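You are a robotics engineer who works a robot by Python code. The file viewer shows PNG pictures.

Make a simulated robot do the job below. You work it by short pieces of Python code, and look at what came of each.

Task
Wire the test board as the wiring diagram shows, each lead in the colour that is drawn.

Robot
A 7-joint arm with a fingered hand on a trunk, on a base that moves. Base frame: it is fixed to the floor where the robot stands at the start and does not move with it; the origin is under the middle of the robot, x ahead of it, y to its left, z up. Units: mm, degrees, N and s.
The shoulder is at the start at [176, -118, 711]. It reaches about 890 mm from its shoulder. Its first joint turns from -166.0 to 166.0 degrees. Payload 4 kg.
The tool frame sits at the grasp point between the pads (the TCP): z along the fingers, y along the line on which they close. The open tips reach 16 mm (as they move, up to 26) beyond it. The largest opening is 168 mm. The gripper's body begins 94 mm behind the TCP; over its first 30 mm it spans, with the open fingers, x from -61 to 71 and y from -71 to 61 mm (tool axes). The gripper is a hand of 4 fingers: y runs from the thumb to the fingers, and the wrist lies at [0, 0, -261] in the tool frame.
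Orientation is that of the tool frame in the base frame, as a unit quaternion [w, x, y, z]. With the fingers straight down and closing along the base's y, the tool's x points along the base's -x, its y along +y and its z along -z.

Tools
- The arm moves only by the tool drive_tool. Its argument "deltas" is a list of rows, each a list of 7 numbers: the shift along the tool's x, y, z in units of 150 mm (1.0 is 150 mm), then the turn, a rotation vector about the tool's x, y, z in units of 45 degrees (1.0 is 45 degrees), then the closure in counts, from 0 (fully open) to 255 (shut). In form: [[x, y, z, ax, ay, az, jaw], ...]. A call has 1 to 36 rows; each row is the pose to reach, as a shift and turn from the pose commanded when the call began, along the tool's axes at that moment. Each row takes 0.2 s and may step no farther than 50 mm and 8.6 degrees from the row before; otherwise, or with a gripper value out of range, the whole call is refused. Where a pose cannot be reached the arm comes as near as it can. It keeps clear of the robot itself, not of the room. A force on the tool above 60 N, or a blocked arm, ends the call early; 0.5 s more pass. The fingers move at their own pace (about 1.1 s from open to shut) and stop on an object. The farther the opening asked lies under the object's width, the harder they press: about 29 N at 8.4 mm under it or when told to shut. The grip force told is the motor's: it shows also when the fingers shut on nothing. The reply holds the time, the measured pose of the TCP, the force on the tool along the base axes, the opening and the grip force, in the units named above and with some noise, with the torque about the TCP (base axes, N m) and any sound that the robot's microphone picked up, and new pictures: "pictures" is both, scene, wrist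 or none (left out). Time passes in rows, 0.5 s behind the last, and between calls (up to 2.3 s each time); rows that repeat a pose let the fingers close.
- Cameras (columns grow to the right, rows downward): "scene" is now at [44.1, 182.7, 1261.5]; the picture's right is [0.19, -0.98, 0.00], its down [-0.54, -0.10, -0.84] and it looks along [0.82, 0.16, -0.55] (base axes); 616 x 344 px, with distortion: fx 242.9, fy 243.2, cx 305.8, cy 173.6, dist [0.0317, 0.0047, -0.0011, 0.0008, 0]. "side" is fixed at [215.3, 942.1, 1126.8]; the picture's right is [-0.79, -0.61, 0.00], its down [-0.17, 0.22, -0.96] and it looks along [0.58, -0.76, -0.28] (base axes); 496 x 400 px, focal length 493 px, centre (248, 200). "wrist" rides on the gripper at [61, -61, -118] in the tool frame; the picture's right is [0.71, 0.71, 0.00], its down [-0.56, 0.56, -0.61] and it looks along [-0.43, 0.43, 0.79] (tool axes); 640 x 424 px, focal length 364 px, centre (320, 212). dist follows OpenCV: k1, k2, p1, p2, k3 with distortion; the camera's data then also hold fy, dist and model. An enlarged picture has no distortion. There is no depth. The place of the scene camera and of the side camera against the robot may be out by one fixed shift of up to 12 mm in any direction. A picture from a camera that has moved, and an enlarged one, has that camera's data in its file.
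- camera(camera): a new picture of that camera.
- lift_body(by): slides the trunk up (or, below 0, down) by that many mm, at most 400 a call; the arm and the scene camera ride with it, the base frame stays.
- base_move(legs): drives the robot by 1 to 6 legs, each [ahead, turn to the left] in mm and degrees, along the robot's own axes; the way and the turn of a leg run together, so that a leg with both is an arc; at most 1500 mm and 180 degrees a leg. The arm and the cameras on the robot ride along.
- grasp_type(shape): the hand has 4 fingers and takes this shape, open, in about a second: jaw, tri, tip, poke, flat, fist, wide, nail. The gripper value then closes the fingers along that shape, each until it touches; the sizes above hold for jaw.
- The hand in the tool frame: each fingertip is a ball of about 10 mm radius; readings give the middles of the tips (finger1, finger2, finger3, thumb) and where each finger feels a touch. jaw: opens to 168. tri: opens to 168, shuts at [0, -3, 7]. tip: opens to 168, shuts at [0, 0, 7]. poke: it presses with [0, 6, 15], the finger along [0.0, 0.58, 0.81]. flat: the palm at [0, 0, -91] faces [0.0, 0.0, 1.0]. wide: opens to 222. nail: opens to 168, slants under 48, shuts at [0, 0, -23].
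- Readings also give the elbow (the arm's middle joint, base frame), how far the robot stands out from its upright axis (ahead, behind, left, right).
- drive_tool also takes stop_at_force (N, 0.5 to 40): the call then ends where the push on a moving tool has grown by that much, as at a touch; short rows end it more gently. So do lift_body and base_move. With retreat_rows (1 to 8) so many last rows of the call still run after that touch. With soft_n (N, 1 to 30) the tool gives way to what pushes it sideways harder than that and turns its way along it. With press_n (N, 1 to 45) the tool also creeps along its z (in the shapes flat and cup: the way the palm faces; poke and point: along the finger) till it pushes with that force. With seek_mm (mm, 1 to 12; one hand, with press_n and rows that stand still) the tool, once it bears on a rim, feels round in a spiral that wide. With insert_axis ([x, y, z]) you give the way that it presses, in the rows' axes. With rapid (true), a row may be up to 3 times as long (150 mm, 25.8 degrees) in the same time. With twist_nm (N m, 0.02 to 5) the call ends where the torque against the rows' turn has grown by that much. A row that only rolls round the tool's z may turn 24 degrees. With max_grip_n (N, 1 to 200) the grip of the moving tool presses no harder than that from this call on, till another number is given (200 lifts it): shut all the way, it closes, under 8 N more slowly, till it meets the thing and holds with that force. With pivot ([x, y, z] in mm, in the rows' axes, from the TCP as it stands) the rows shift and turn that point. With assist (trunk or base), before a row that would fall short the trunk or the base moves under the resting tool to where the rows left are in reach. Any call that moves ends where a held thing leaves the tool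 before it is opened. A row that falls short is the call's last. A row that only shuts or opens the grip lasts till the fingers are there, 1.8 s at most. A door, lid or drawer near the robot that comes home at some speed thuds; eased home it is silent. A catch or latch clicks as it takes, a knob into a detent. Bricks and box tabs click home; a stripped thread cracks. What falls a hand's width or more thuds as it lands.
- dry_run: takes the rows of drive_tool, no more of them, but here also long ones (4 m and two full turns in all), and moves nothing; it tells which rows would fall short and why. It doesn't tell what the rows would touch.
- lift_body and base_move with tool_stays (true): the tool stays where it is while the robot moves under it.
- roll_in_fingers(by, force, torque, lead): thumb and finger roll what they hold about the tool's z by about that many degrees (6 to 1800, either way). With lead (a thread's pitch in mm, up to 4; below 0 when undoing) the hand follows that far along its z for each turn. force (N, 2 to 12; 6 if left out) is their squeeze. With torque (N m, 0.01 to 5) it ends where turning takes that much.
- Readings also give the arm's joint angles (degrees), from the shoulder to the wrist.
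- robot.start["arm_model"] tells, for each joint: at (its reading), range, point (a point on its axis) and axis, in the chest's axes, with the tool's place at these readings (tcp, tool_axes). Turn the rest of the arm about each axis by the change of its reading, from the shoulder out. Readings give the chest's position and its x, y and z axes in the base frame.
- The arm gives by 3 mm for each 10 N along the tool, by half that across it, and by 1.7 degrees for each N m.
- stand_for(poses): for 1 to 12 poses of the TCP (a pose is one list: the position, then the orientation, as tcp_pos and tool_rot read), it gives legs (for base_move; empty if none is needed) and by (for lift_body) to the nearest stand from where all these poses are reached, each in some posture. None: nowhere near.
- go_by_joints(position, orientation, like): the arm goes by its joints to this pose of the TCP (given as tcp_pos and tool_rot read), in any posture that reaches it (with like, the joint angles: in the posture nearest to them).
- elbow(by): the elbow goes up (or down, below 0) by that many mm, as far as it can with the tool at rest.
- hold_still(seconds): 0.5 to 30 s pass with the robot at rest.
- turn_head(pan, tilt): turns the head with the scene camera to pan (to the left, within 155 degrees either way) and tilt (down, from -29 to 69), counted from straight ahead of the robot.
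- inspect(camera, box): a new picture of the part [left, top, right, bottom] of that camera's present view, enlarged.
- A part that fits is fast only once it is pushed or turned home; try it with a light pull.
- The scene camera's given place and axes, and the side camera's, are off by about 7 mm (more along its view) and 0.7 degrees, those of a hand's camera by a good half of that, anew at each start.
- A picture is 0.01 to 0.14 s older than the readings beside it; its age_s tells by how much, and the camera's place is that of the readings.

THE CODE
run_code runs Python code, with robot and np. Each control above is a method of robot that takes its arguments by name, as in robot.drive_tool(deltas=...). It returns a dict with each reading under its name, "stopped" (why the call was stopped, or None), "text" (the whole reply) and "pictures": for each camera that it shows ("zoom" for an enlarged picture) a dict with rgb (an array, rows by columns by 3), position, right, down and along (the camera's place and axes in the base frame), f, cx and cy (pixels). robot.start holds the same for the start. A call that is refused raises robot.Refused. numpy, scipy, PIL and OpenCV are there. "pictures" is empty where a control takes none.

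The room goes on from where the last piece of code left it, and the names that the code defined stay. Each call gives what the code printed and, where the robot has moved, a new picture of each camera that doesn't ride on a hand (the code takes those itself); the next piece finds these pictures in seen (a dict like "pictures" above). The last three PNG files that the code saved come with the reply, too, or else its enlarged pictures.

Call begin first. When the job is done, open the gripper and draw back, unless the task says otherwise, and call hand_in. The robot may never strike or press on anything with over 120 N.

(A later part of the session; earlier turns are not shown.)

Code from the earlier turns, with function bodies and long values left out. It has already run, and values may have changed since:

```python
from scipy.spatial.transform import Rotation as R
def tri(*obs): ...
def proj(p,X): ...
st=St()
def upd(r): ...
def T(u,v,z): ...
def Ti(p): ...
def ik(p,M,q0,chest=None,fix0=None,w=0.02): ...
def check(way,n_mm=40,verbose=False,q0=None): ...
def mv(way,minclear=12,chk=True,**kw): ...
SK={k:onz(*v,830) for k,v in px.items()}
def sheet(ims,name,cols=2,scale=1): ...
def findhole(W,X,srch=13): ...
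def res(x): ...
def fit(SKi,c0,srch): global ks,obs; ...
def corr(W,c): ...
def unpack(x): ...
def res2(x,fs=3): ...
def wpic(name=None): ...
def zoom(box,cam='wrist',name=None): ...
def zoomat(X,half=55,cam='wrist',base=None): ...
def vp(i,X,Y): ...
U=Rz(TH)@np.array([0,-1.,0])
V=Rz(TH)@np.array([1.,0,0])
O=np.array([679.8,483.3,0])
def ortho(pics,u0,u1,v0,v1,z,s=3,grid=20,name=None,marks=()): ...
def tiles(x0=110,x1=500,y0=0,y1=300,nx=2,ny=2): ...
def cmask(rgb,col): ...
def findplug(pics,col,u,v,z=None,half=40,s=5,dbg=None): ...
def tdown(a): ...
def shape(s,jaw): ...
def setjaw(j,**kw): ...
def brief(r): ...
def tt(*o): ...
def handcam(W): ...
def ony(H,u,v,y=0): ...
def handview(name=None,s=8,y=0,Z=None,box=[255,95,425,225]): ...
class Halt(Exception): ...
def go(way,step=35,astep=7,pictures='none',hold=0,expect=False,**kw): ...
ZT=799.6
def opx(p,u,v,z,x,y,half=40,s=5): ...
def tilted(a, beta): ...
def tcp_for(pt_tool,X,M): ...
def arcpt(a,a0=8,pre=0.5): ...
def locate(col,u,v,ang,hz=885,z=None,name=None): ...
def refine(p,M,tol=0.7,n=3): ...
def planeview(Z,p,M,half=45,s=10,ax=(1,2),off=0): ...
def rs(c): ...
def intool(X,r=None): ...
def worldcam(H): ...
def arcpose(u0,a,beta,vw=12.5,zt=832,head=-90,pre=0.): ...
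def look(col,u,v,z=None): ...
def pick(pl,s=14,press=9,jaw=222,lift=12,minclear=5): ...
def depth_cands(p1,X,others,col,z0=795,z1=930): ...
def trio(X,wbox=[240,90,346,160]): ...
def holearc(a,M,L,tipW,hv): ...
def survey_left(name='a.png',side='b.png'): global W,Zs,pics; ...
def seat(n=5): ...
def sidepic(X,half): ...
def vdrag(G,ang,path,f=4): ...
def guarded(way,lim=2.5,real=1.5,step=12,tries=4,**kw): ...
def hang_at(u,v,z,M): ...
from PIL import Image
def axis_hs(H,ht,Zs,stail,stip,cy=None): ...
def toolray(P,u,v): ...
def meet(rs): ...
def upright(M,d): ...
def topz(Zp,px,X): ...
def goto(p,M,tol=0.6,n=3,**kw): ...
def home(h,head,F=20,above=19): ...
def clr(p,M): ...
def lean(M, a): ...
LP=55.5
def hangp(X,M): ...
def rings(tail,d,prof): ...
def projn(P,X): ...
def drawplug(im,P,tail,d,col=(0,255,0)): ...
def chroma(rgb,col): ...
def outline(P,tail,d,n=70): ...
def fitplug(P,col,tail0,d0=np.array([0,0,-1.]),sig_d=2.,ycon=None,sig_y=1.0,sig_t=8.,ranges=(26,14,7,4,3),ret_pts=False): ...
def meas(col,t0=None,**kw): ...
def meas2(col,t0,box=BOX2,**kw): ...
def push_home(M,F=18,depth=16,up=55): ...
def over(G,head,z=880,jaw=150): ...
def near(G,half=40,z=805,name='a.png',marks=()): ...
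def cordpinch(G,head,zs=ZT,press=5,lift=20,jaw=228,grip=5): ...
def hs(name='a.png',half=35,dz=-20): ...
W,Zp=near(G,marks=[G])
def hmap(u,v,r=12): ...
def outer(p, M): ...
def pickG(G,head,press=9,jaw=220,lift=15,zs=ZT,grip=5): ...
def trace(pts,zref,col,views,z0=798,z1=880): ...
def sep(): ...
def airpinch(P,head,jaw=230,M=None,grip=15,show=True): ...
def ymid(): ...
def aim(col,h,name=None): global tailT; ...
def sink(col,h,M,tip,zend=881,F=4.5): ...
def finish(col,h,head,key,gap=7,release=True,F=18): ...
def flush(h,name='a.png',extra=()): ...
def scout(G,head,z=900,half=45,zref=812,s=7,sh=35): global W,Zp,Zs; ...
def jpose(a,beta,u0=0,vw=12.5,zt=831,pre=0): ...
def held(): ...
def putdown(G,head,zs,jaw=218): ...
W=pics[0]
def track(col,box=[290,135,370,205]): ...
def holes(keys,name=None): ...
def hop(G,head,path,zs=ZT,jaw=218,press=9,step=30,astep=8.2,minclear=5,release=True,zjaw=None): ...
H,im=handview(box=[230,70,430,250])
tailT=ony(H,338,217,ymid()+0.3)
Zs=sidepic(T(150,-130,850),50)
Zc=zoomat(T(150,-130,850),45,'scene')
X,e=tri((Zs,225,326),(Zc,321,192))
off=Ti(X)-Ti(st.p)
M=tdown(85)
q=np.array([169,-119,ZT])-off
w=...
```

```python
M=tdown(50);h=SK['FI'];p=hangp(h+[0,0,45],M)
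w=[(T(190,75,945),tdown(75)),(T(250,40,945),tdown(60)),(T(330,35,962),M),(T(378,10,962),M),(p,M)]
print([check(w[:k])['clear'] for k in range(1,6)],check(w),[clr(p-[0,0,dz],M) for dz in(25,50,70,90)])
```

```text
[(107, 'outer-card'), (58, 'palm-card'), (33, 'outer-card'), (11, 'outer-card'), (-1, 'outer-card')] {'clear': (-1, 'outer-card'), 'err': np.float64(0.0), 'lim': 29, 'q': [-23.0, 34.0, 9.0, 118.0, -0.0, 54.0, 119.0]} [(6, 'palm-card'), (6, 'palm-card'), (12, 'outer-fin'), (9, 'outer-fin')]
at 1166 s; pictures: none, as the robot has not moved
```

```python
def heads(h,hs_,leans=(0,8,13),dzs=(45,20,-15)):
    for hd in hs_:
        print(hd,[(l,min(clr(hangp(h+[0,0,dz],lean(tdown(hd),l)),lean(tdown(hd),l)) for dz in dzs)) for l in leans],'q7',round(ik(hangp(h,tdown(hd)),tdown(hd),np.r_[st.r['joint angles'][:6],np.clip(st.r['joint angles'][6]+(np.degrees(np.arctan2(*Ti(O+st.R[:,0])[1::-1]))-hd),-170,170)])[0][6]))
heads(h,(15,25,35,45,135,145,155,165))
```

```text
15 [(0, (5, 'pinch-card')), (8, (19, 'pinch-card')), (13, (27, 'pinch-card'))] q7 156
25 [(0, (5, 'pinch-card')), (8, (20, 'pinch-card')), (13, (27, 'pinch-card'))] q7 146
35 [(0, (7, 'pinch-card')), (8, (21, 'outer-card')), (13, (26, 'outer-card'))] q7 136
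45 [(0, (4, 'outer-card')), (8, (8, 'outer-card')), (13, (8, 'outer-card'))] q7 126
135 [(0, (5, 'outer-card')), (8, (9, 'outer-card')), (13, (9, 'outer-card'))] q7 33
145 [(0, (8, 'pinch-card')), (8, (23, 'pinch-card')), (13, (27, 'outer-card'))] q7 23
155 [(0, (7, 'pinch-card')), (8, (21, 'pinch-card')), (13, (29, 'pinch-card'))] q7 13
165 [(0, (-5, 'cam-card')), (8, (13, 'cam-card')), (13, (26, 'cam-card'))] q7 3
at 1166 s; pictures: none, as the robot has not moved
```

```python
M=lean(tdown(27),9);p=hangp(h+[0,0,45],M)
w=[(T(190,75,945),tdown(75)),(T(250,42,945),tdown(55)),(T(330,35,962),lean(tdown(35),6)),(T(378,10,962),M),(p,M)]
print(check(w));mv(w,step=14,hold=4);print(sep())
tip,h2,o=aim('r',h);sheet([o,wpic(),sidepic(T(280,0,860),100)],'a.png')
```

```text
{'clear': (21, 'pinch-card'), 'err': np.float64(0.0), 'lim': 30, 'q': [-25.0, 33.0, 18.0, 105.0, 3.0, 65.0, 141.0]}
clearance now (21, 'pinch-card')
16.8
tail [14.  -1.2 12.6] dir [0.0, 0.025] tip [388.4   1.  880.1] 65 0.05 hole [388.5   1.  837.8]
at 1172 s; pictures: scene, side, a.png
```

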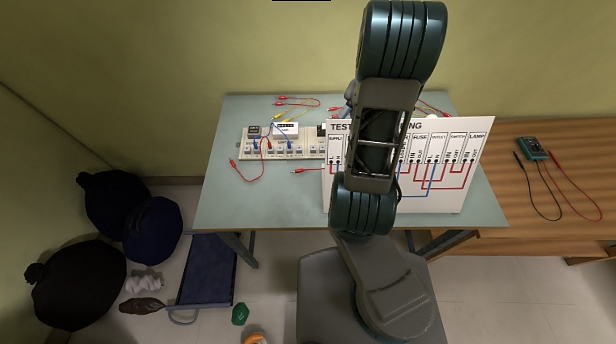

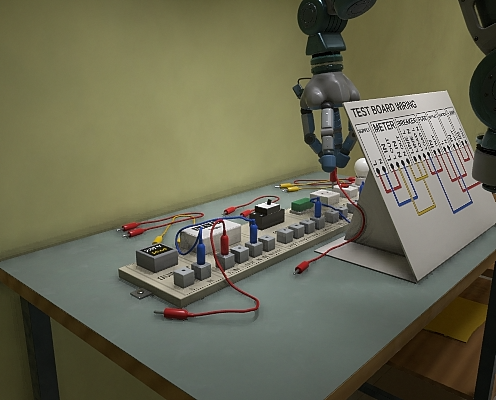

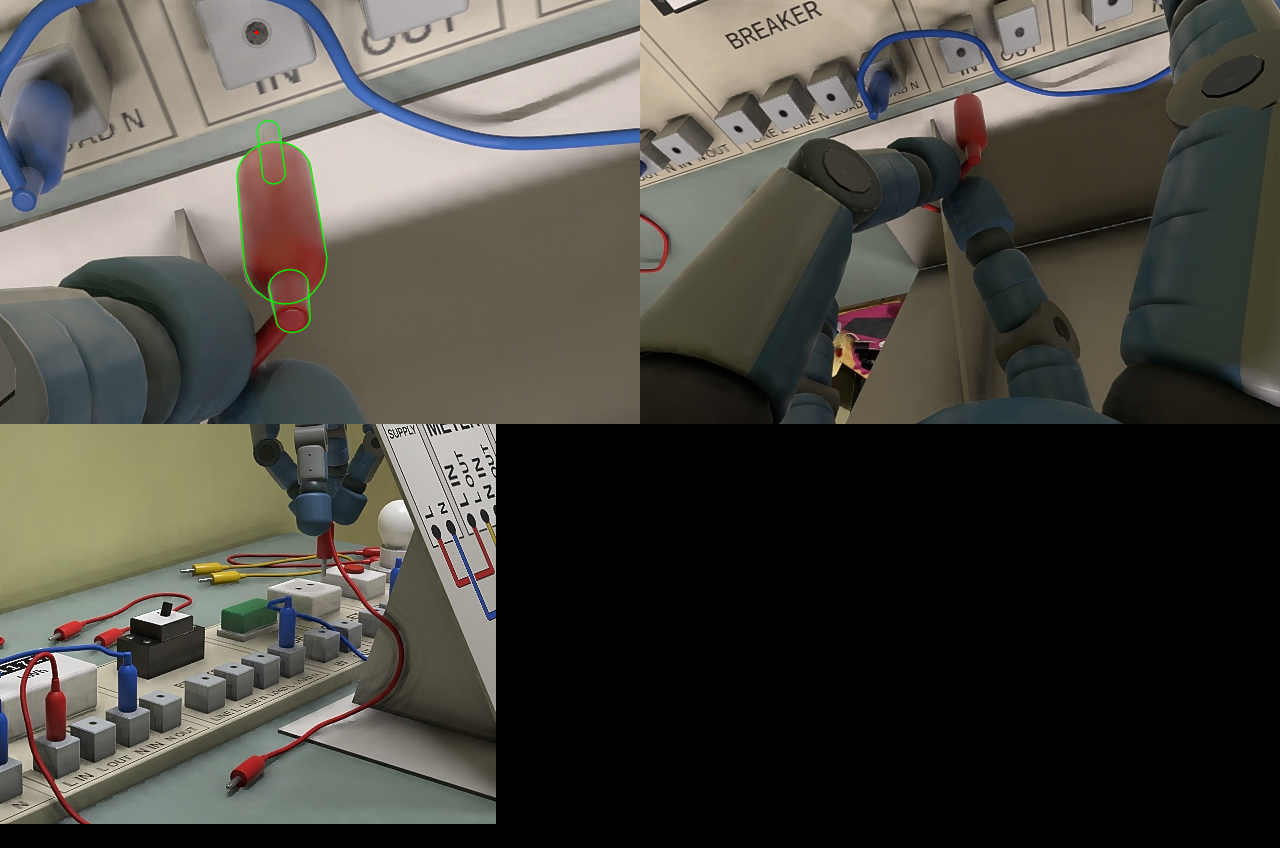

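```python
goto(st.p+(h2+[0,0,16]-tip),M,step=6);upd(robot.hold_still(seconds=0.8));tip,h3,o=aim('r',h2);hF=h3 if h3 is not None else h2
ims=sink('r',hF,M,tip);Zs=sidepic(hF+[0,0,25],25);sheet(ims+[Zs],'a.png')
```

```text
tail [13.9 -1.2 12.6] dir [-0.002, 0.03] tip [387.7   1.7 854. ] 65 0.04 hole [389.    0.4 837.8]
tail [13.9 -1.3 12.6] dir [0.003, 0.03] tip [388.5   0.4 842.7] 65 0.05 hole [389.2   0.8 837.8]
t 1181.6 tcp [378.9  -7.4 902.2] F [0.7, 0.6, -0.3] gap 0.0 grip 12.6 tips [0.4, 7.3, 8.7] [-0.4, -9.5, 9.4] touch None 
t 1185.8 tcp [377.9  -5.8 883.3] F [-0.7, 0.1, 2.0] gap 0.0 grip 11.5 tips [0.4, 7.3, 8.7] [-0.4, -9.5, 9.4] touch [None, [5.6, 1.0, 8.6], None, [5.5, -2.7, 8.5]] 
stopped in row 18: the force on the tool changed by as much as was asked; the commanded pose now lies on the row's line, as far along as the tool got
at 1186 s; pictures: scene, side, a.png
```

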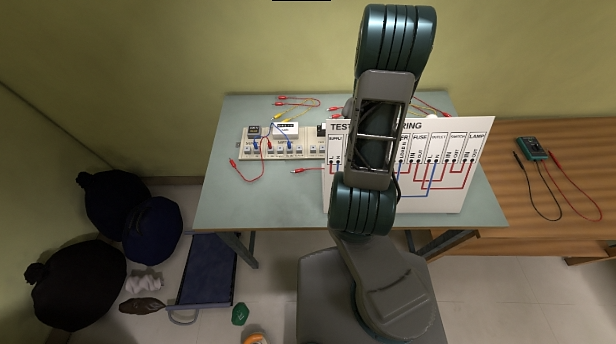

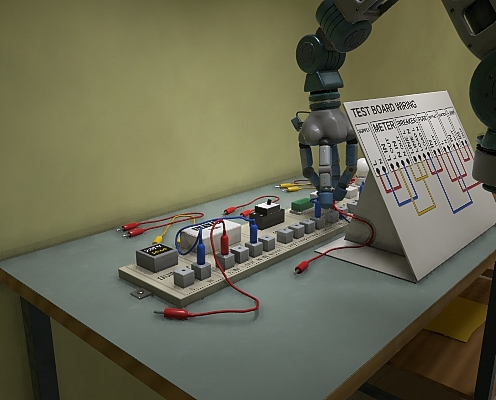

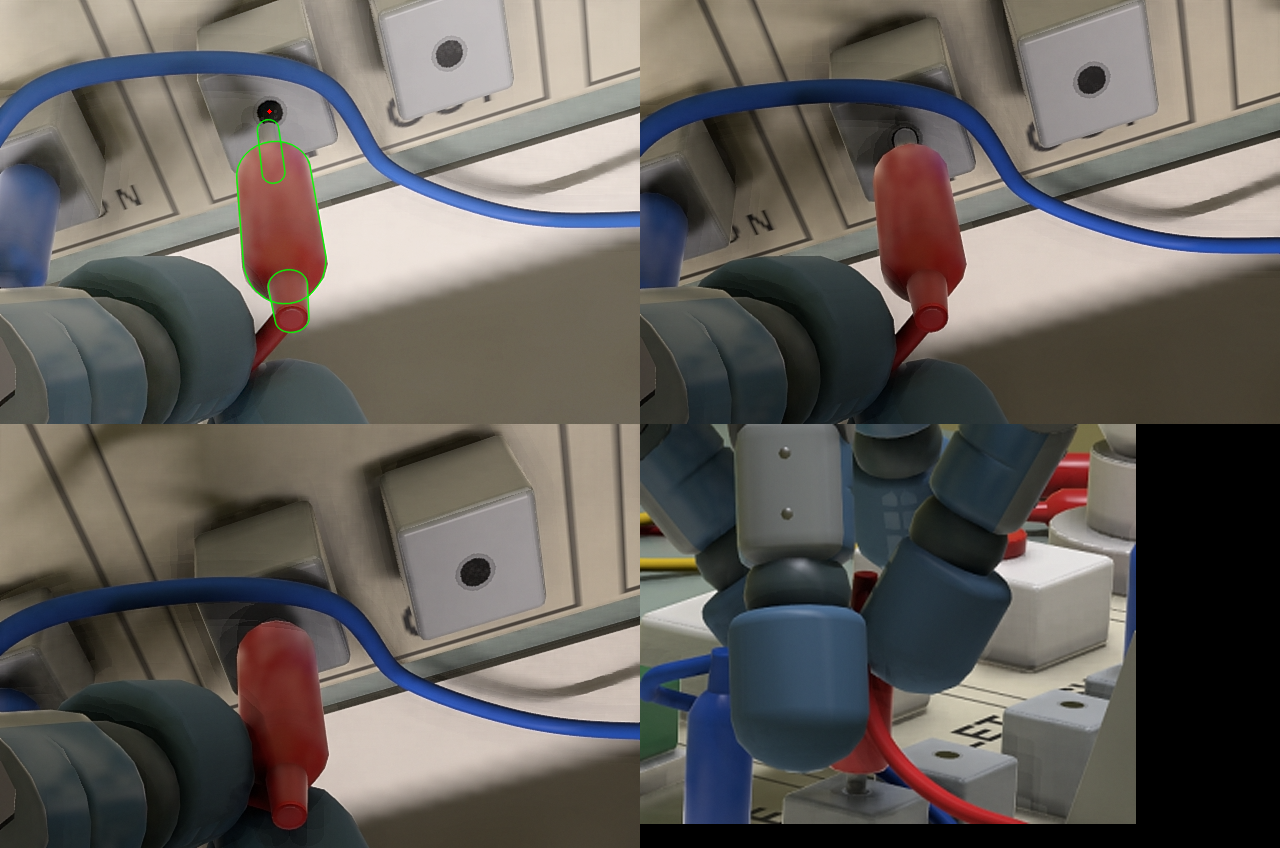

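```python
o1=finish('r',hF,25,'FI',gap=7);flush(hF,extra=[o1])
```

```text
outer [[22, 41, 32], [59, 50, 37]]
tail [389.3   0.6 882.2] dir [-0.0, 0.001] axis at pinch (tool) [ 0.3 -0.5  6. ] 66 0.08
contact [-0.3  1.2  4.8] tips [0.7 0.4 5.2] rel [-1.   0.9 -0.4] grip 26.1 F [1.75, 0.44, 0.43]
t 1198.9 tcp [387.9   1.7 860.9] F [0.4, 0.3, 3.2] gap 11.1 grip 25.6 tips [0.8, 12.2, 4.8] [0.6, -11.4, 5.5] touch [None, [0.2, 6.6, 4.5], None, [-0.4, -5.5, 5.1]] 
went 6.5 stopped
clearance now (18, 'palm-card')
at 1203 s; pictures: scene, side, a.png
```

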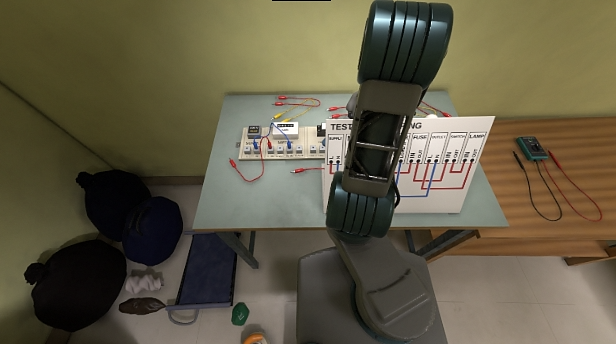

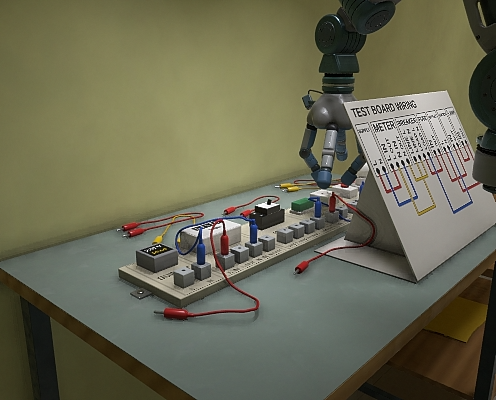

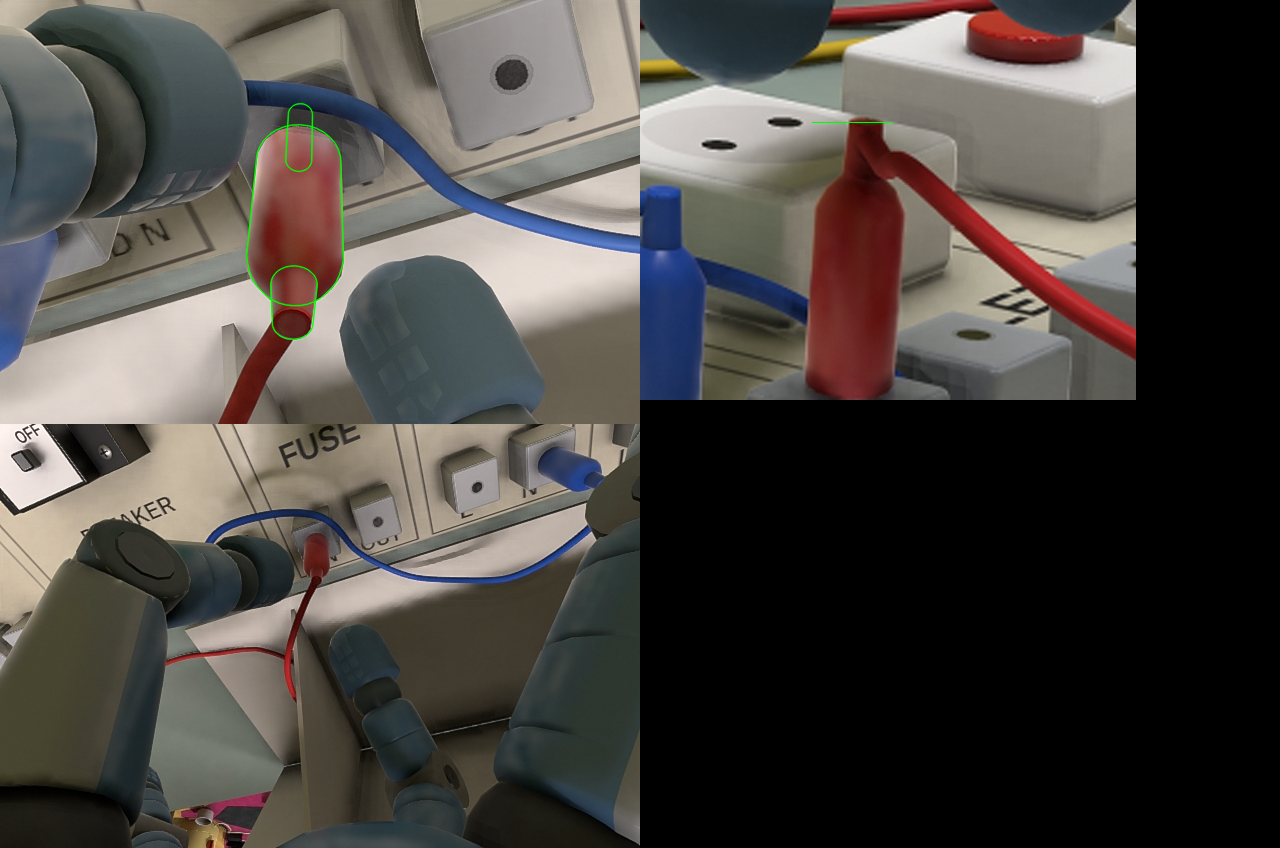

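```python
w=[(T(375,30,955),tdown(30),150),(T(200,40,965),tdown(50),150),(T(120,0,975),tdown(150),150),(T(150,-70,935),tdown(200),150)]
print(check(w));mv(w,hold=2,step=40,astep=8);scout((215,-85),200,half=90,s=4,sh=70,zref=806)
```

```text
{'clear': (30, 'pinch-card'), 'err': np.float64(0.0), 'lim': 25, 'q': [-24.0, -9.0, 8.0, 122.0, -0.0, 50.0, 13.0]}
at 1209 s; pictures: scene, side, a.png
```

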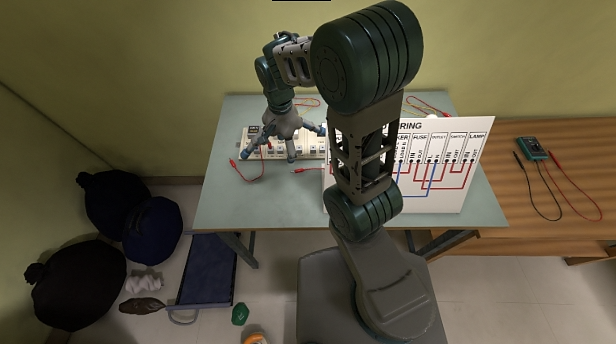

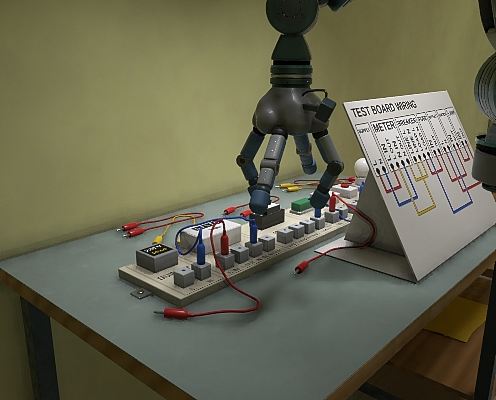

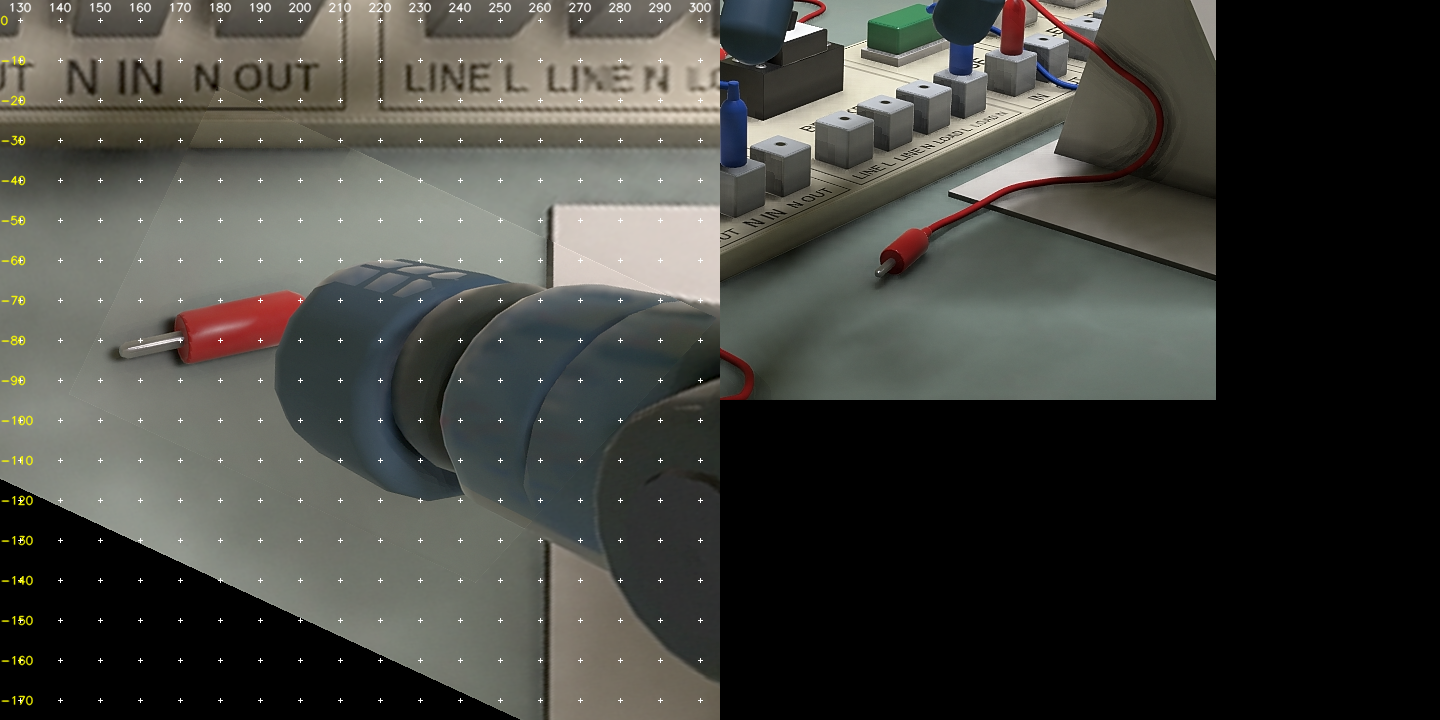

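```python
def letgo(up=40):
    setjaw(216,max_grip_n=200,n=3)
    z=st.p[2]+up
    for i in range(3):
        try: go([(np.r_[st.p[:2],z],None)],step=12);break
        except Halt as e:
            if 'left the tool' not in str(e): raise
pl=locate('r',186,-77,191);G=pl['F']-pl['d']*19.5;a=pl['ang']%360
hop(G,a,[(*G,830,a),(158,-130,850,a-20),(158,-138,850,92),(188,-125,868,90),(212,-23,868,90),(212,-23,844,90),(212,-23,838,90),(212,-23,835,90)],step=28,release=False);letgo()
mv([(T(190,-40,895),tdown(110),150)],hold=2);scout((212,-55),110,zref=815)
```

```text
F [169.9 -79.5] ang -168.3 w 13.4
Traceback (most recent call last):
  File "code212", line 10, in <module>
    hop(G,a,[(*G,830,a),(158,-130,850,a-20),(158,-138,850,92),(188,-125,868,90),(212,-23,868,90),(212,-23,844,90),(212,-23,838,90),(212,-23,835,90)],step=28,release=False);letgo()
    ~~~^^^^^^^^^^^^^^^^^^^^^^^^^^^^^^^^^^^^^^^^^^^^^^^^^^^^^^^^^^^^^^^^^^^^^^^^^^^^^^^^^^^^^^^^^^^^^^^^^^^^^^^^^^^^^^^^^^^^^^^^^^^^^^^^^^^^^^^^^^^^^^^^^^^^^^^^^^^^^^^^^^^^
  File "code199", line 5, in hop
    c=check([(T(*G,max(z1+18,min(st.p[2],z1+60))),M),(T(*G,zs+18),M)]+way);assert c['clear'][0]>=minclear and c['err']<3,c
                                                                                  ^^^^^^^^^^^^^^^^^^^^^^^^^^^^^^^^^^^^^^
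AssertionError: {'clear': (-10, 'outer-card'), 'err': np.float64(0.0), 'lim': 6, 'q': [-32.0, 17.0, 26.0, 121.0, -0.0, 33.0, 105.0]}
at 1210 s; pictures: scene, side, 1455_zoom.png
```

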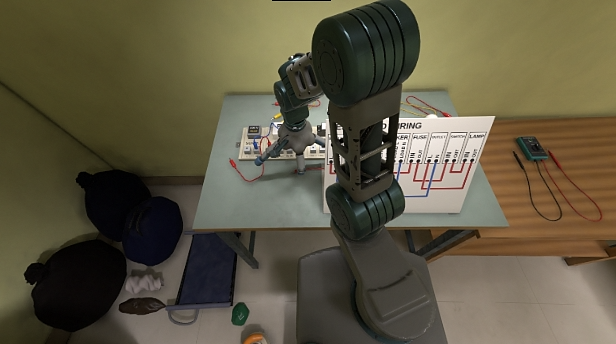

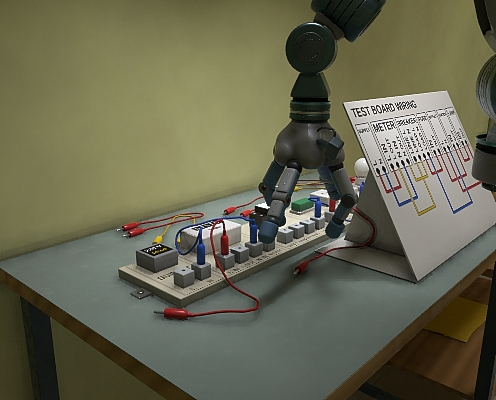

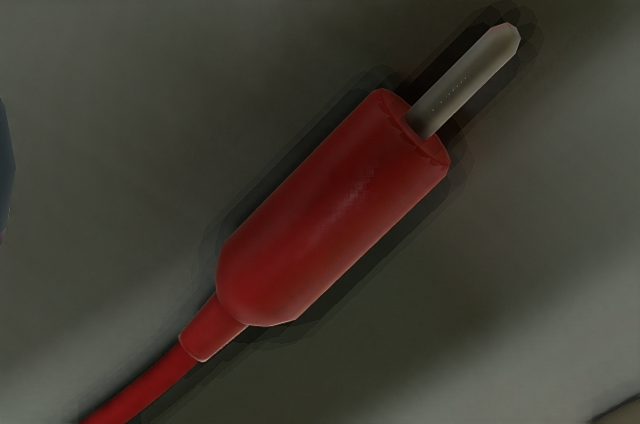

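```python
path=[(*G,830,a),(185,-62,880,a),(185,-35,918,170),(190,-25,918,95),(212,-23,890,90),(212,-23,846,90),(212,-23,838,90),(212,-23,835,90)]
print(check([(T(*G,818),tdown(a))]+[(T(*q[:3]),tdown(q[3])) for q in path]))
hop(G,a,path,step=28,release=False);letgo()
mv([(T(190,-40,895),tdown(110),150)],hold=2);scout((212,-55),110,zref=815)
```

```text
{'clear': (3, 'outer-card'), 'err': np.float64(0.0), 'lim': 15, 'q': [-32.0, 16.0, 26.0, 121.0, -0.0, 33.0, 105.0]}
Traceback (most recent call last):
  File "code213", line 4, in <module>
    hop(G,a,path,step=28,release=False);letgo()
    ~~~^^^^^^^^^^^^^^^^^^^^^^^^^^^^^^^^
  File "code199", line 5, in hop
    c=check([(T(*G,max(z1+18,min(st.p[2],z1+60))),M),(T(*G,zs+18),M)]+way);assert c['clear'][0]>=minclear and c['err']<3,c
                                                                                  ^^^^^^^^^^^^^^^^^^^^^^^^^^^^^^^^^^^^^^
AssertionError: {'clear': (3, 'outer-card'), 'err': np.float64(0.0), 'lim': 15, 'q': [-32.0, 16.0, 26.0, 121.0, -0.0, 33.0, 105.0]}
at 1210 s; pictures: none, as the robot has not moved
```

```python
path=[(*G,830,a),(185,-62,880,a),(183,-18,920,178),(186,-10,920,95),(212,-23,890,90),(212,-23,846,90),(212,-23,838,90),(212,-23,835,90)]
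print(check([(T(*G,818),tdown(a))]+[(T(*q[:3]),tdown(q[3])) for q in path]))
hop(G,a,path,step=28,release=False);letgo()
mv([(T(190,-40,895),tdown(110),150)],hold=2,minclear=5);scout((212,-55),110,zref=815)
```

```text
{'clear': (12, 'pitch-card'), 'err': np.float64(0.0), 'lim': 15, 'q': [-32.0, 16.0, 26.0, 121.0, -0.0, 33.0, 105.0]}
t 1218.1 tcp [188.9 -75.2 816.9] F [-0.6, -0.38, 7.72] gap 24.0 grip 0.1 tips [-0.1, 20.6, 7.0] [-0.2, -20.5, 7.0] touch [None, [1.2, 22.3, 17.3], None, [1.0, -21.6, 17.5]] 
t 1219.9 tcp [187.4 -74.8 818.6] F [-0.98, -0.38, 8.72] gap 9.4 grip 5.5 tips [-0.2, 13.0, 6.4] [-0.3, -12.0, 6.6] touch [None, [0.5, 9.5, 12.9], None, [0.2, -8.0, 12.0]] 
t 1224.8 tcp [214.2 -21.5 834.3] F [-1.2, 0.9, 9.8] gap 9.3 grip 4.8 tips [0.3, 10.9, 5.3] [-0.3, -12.0, 6.6] touch [None, [-0.4, 5.2, 8.6], None, [-0.2, -5.0, 7.9]] 
clearance now (18, 'outer-card')
at 1230 s; pictures: scene, side, a.png
```

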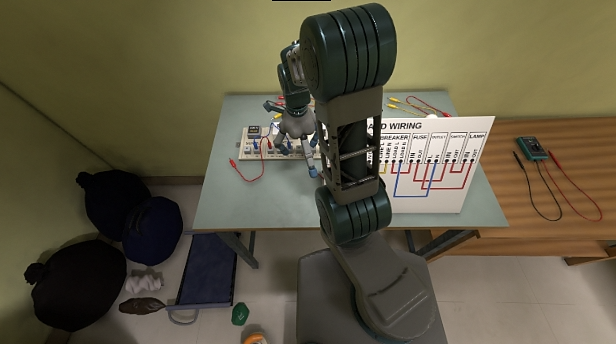

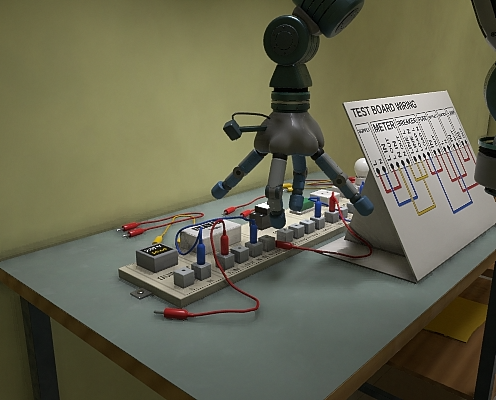

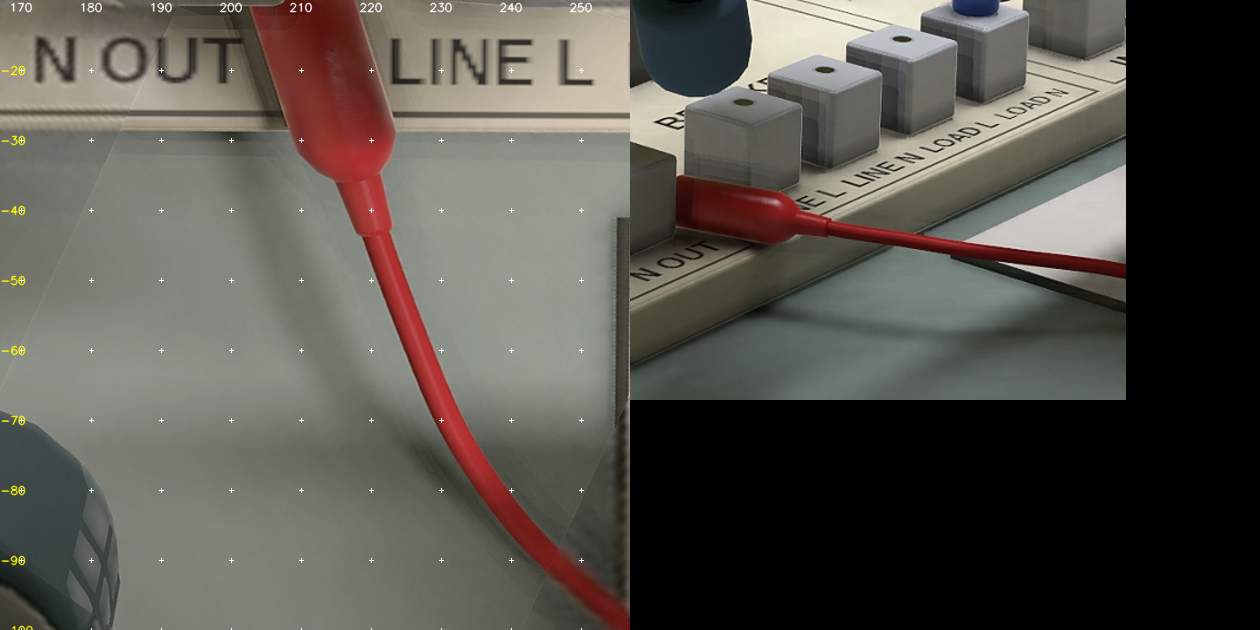

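```python
def leanto(M,a,az):
    # wrist leans toward table azimuth az by a degrees
    d=np.cos(np.radians(az))*U+np.sin(np.radians(az))*V
    return R.from_rotvec(np.cross([0,0,1.],d)*np.radians(a)).as_matrix()@M
trace([(220.5,-44),(223,-51),(226,-59)],815,'r',[Zs],796,840)
P=np.array(depth_cands(W,T(223,-51,815),[Zs],'r',805,825)[0]);M=leanto(tdown(97),11,187)
p=tcp_for([0,0,7.5],T(*P),M);print(P,check([(p+[0,0,60],M),(p,M)]),outer(p,M))
```

```text
(220.5, -44) [[216.9, -42.5, 821.8]]
(223, -51) [[219.7, -49.4, 821.0]]
(226, -59) [[222.7, -57.2, 821.0]]
[219.7 -49.4 821. ] {'clear': (20, 'outer-card'), 'err': np.float64(0.0), 'lim': 23, 'q': [-36.0, 12.0, 27.0, 124.0, 12.0, 32.0, 101.0]} [[18, 9, 0], [31, 22, 13]]
at 1230 s; pictures: none, as the robot has not moved
```

```python
Z0=airpinch((221.6,-50.5,817.8),0,M=M,jaw=234)
if sep()>16.5:
    go([(st.p+[0,0,14]-3*V,None)],step=5);setjaw(255,max_grip_n=8,n=2);print(sep())
    mv([(T(205,-55,875),leanto(tdown(97),6,187)),(T(195,-45,905),tdown(95))],step=8,hold=3,minclear=5);brief(st.r)
H,im=handview(box=[230,50,450,250]);Zs=sidepic(st.p-[0,0,25],45);sheet([Z0,im,Zs],'a.png')
```

```text
outer [[15, 6, -3], [27, 18, 10]]
clearance now (21, 'outer-card')
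t 1234.5 tcp [220.  -51.1 824.9] F [-0.4, 0.1, -0.2] gap 13.7 grip 0.1 tips [0.5, 15.4, 7.5] [0.1, -15.7, 6.7] touch None 
t 1236.6 tcp [219.9 -50.9 825. ] F [0.01, 0.13, 0.08] gap 0.0 grip 4.8 tips [0.2, 8.0, 8.9] [0.1, -8.0, 8.7] touch [[107.4, -2.0, 8.8], None, None, None] 
sep 16.0
at 1237 s; pictures: scene, side, a.png
```

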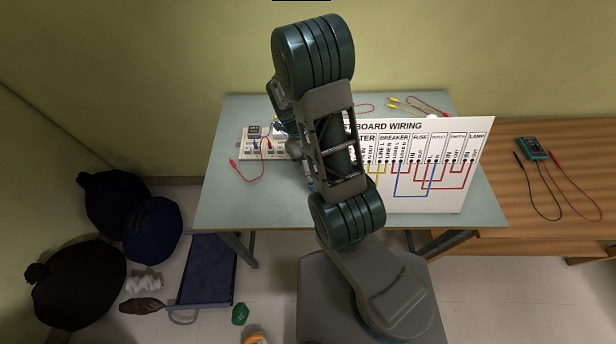

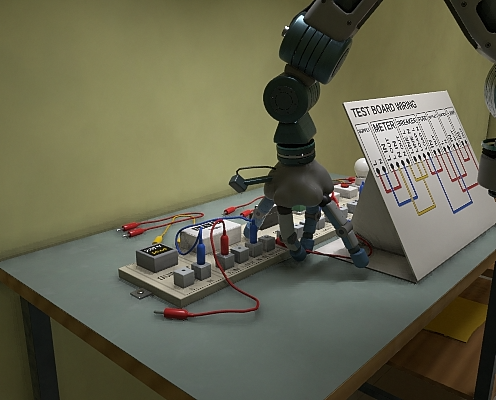

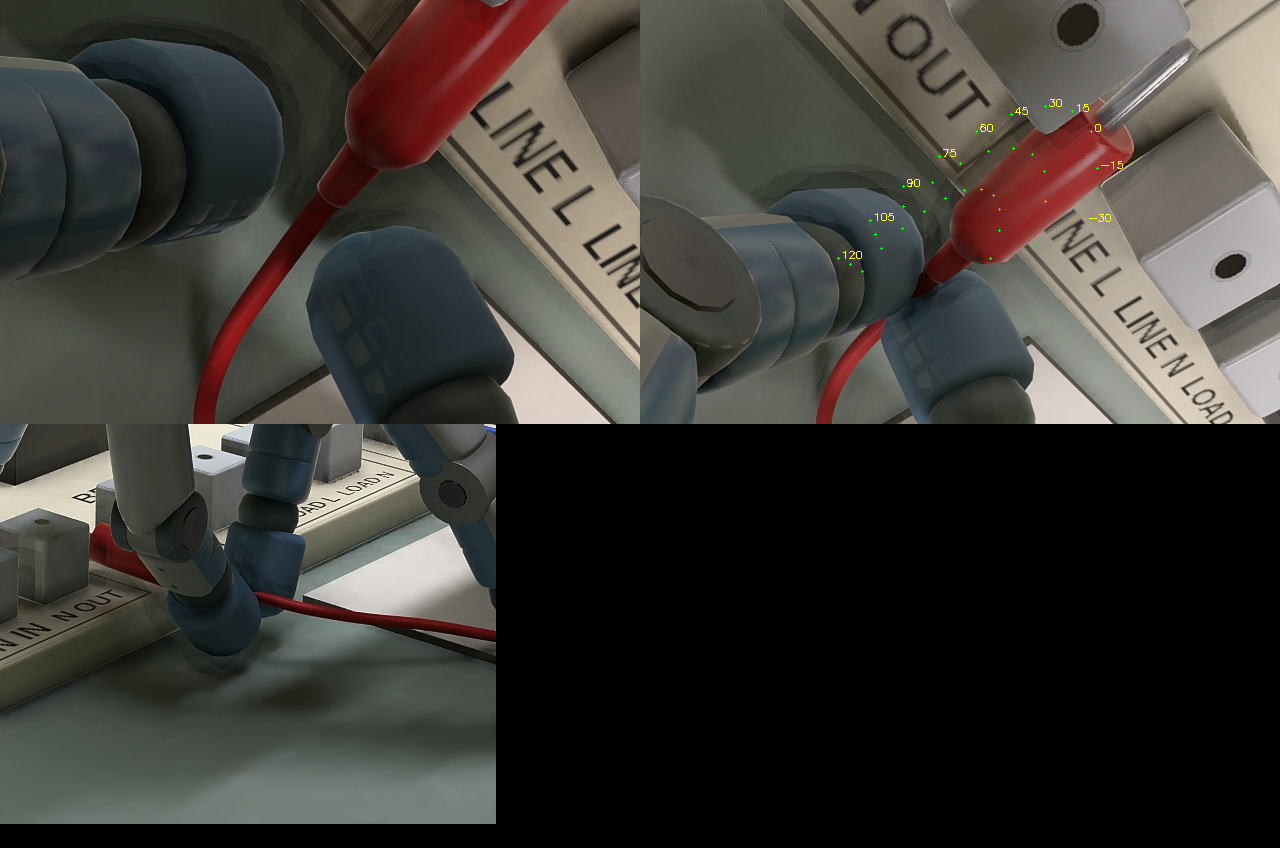

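```python
X,e=tri((Z0,334,194),(Zp,*proj(Zp,T(220.2,-43,815))));print(Ti(X),e,intool(X))
Hw=worldcam(H);X2,e=tri((Hw,297,274),(Zs,160,160));print(intool(X2),e)
setjaw(234,max_grip_n=200,n=2);Z1=zoom([235,110,405,260]);Zs=sidepic(st.p-[0,0,5],25);sheet([Z1,Zs],'a.png')
```

```text
[215.1 -40.6 825. ] [0.2, 0.2] [10.8 -3.5 -0.6]
[16.7 -8.8 -1.3] [6.1, 6.1]
at 1238 s; pictures: scene, side, a.png
```

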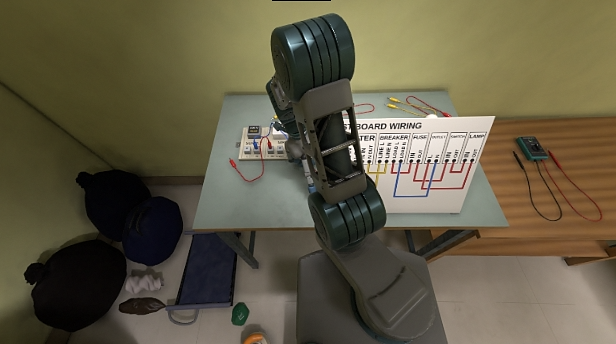

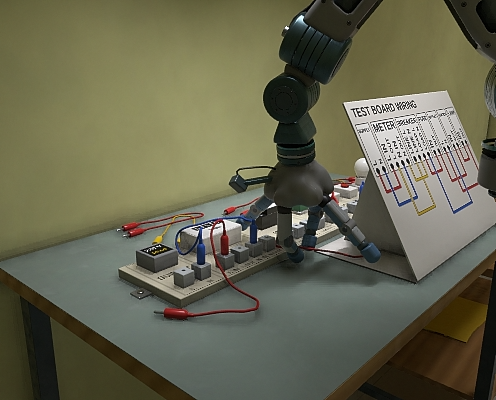

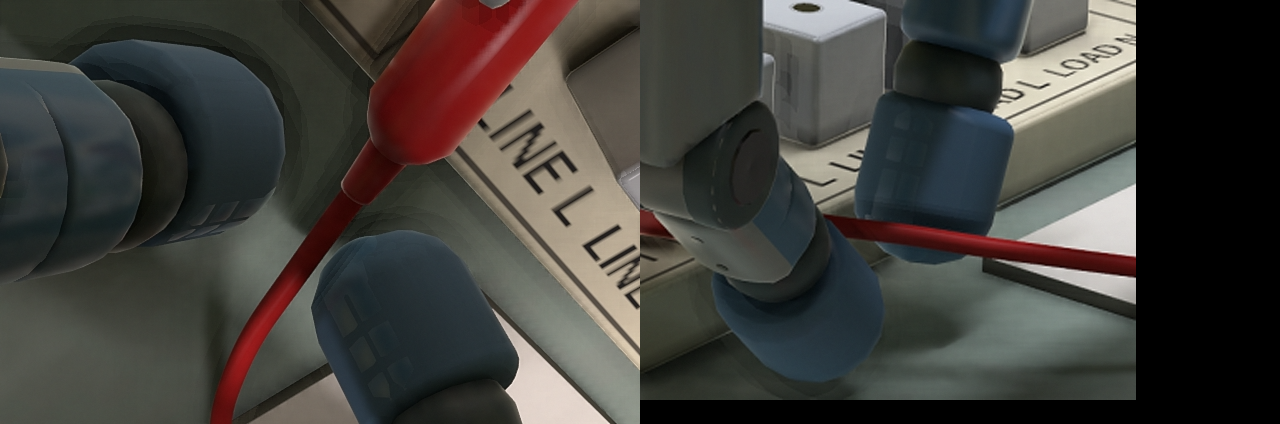

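```python
X,e=tri((Z1,358,192),(Zs,205,226));print(Ti(X),e,intool(X))
X2,e=tri((Z1,372,140),(Zs,205,226))
tl=intool(X);d=np.array([-1,-0.15,0.]);P=st.p+st.R@(tl+d*8.5);print(Ti(P),intool(P))
p=tcp_for([0,0,8.5],P,M);goto(p,M);r=setjaw(255,max_grip_n=5,n=6);brief(r);print(sep())
if sep()>17.5:
    go([(st.p+[0,0,14]-3*V,None)],step=5);setjaw(255,max_grip_n=8,n=2);print(sep())
    mv([(T(205,-55,875),leanto(tdown(97),6,187)),(T(195,-45,905),tdown(95))],step=8,hold=3,minclear=5);brief(st.r)
H,im=handview(box=[230,50,450,250]);Zs=sidepic(st.p-[0,0,25],45);sheet([im,Zs],'a.png')
```

```text
[225.  -42.  817.9] [2.0, 2.0] [8.3 4.7 8. ]
[224.7 -50.6 817.6] [-0.2  3.4  8. ]
t 1242.4 tcp [224.3 -49.8 827.5] F [-0.07, -0.03, -0.12] gap 0.0 grip 5.0 tips [0.3, 10.3, 9.7] [0.1, -7.6, 8.7] touch None 
17.9
17.9
clearance now (20, 'palm-card')
t 1247.4 tcp [195.1 -44.5 905.8] F [0.03, -0.15, 0.03] gap 0.0 grip 8.0 tips [0.3, 10.3, 9.7] [0.1, -7.6, 8.7] touch None
at 1248 s; pictures: scene, side, a.png
```

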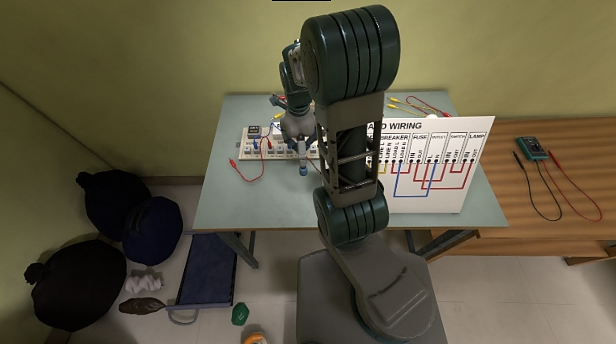

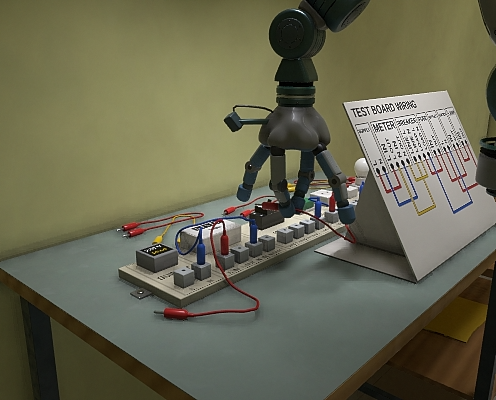

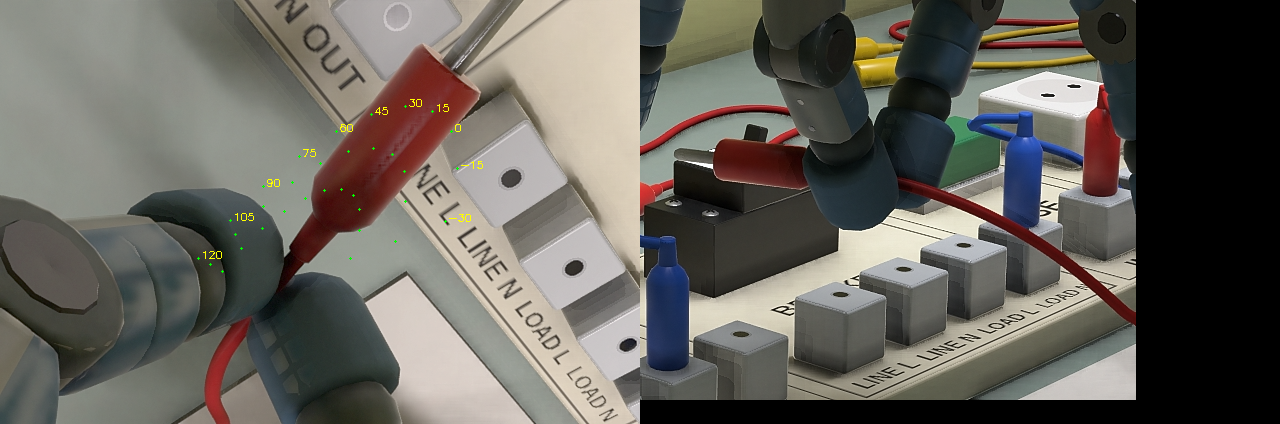

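```python
BOXS=[240,20,470,240]
def inhand(col,t0,a0,yaw0=0,box=BOXS,sig_d=12):
    Z=zoom(box);Hw=worldcam(handcam(Z));im=np.clip((Z['rgb']/255.)**0.7*255,0,255).astype(np.uint8)
    d0=st.R@np.array([np.cos(np.radians(a0))*np.cos(np.radians(yaw0)),np.sin(np.radians(yaw0)),np.sin(np.radians(a0))*np.cos(np.radians(yaw0))])
    t,d,inf=fitplug(Hw,col,st.p+st.R@np.array(t0,float),d0=d0,sig_d=sig_d,sig_t=2.0,ycon=ymid(),sig_y=1.5,ranges=(40,26,14,7,4,3))
    dt=st.R.T@d;print('tail',intool(t),'angle',round(np.degrees(np.arctan2(dt[2],dt[0])),1),'yaw',round(np.degrees(np.arcsin(dt[1])),1),'world',round(np.degrees(np.arcsin(-d[2])),1),'tip',Ti(t+d*LP),inf['n'],inf['med'])
    return t,d,Hw,drawplug(im,Hw,t,d)
Hw=worldcam(H);X,e=tri((Hw,454,66),(Zs,76,160));print(intool(X),e);print(ony(H,297,256,ymid()))
t,d,Hw,o=inhand('r',[8,0.5,9],5,-12);sheet([o,drawplug(Zs['rgb'],Zs,t,d)],'a.png')
```

```text
[52.  -7.4 12.1] [0.5, 0.5]
[ 8.4  1.4 14.3]
tail [11.2  0.1 11.1] angle 5.8 yaw -8.9 world 5.5 tip [180.8  20.3 889.5] 62 0.1
at 1248 s; pictures: a.png
```

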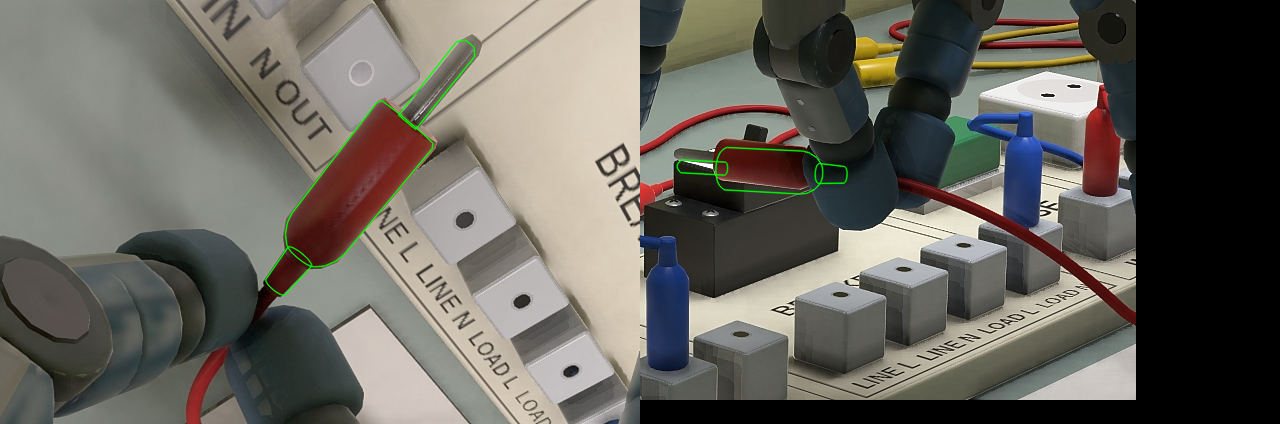

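```python
tpT=np.array([66,-8.5,15.5]);M=tilted(84,20);p=tcp_for(tpT,T(187,-14,833),M);print(outer(p,M),outer(p+8*V,M),check([(p+[0,0,35],M),(p,M)]))
setjaw(255,max_grip_n=14,n=2)
mv([(p+[0,0,40],M)],step=8,astep=5,minclear=5,hold=2);guarded([(p,M)],step=5,minclear=5);refine(p,M,1,1);brief(st.r)
ims=[sidepic(T(187,-30,850),38)]
r=go([(p+9*V+[0,0,1],M)],step=1,hold=2,stop_at_force=4,expect=True);brief(r);ims.append(sidepic(T(187,-30,850),38))
H,im=handview(box=BOXS);sheet(ims+[im],'a.png')
```

```text
[[17, 12, -14], [114, 102, 88]] [[17, 12, 9], [114, 102, 88]] {'clear': (28, 'palm-card'), 'err': np.float64(0.0), 'lim': 32, 'q': [-32.0, 19.0, 30.0, 109.0, -12.0, 59.0, 118.0]}
t 1252.3 tcp [188.6 -71.1 870. ] F [1.1, 0.3, 1.2] gap 0.0 grip 6.6 tips [0.5, 10.4, 9.4] [0.0, -7.6, 9.1] touch [[90.3, 0.7, 4.0], None, None, None] 
t 1254.5 tcp [189.2 -68.  871.3] F [-3.3, 0.2, 1.3] gap 0.0 grip 11.7 tips [0.5, 10.4, 9.4] [0.2, -6.7, 7.5] touch None
at 1255 s; pictures: scene, side, a.png
```

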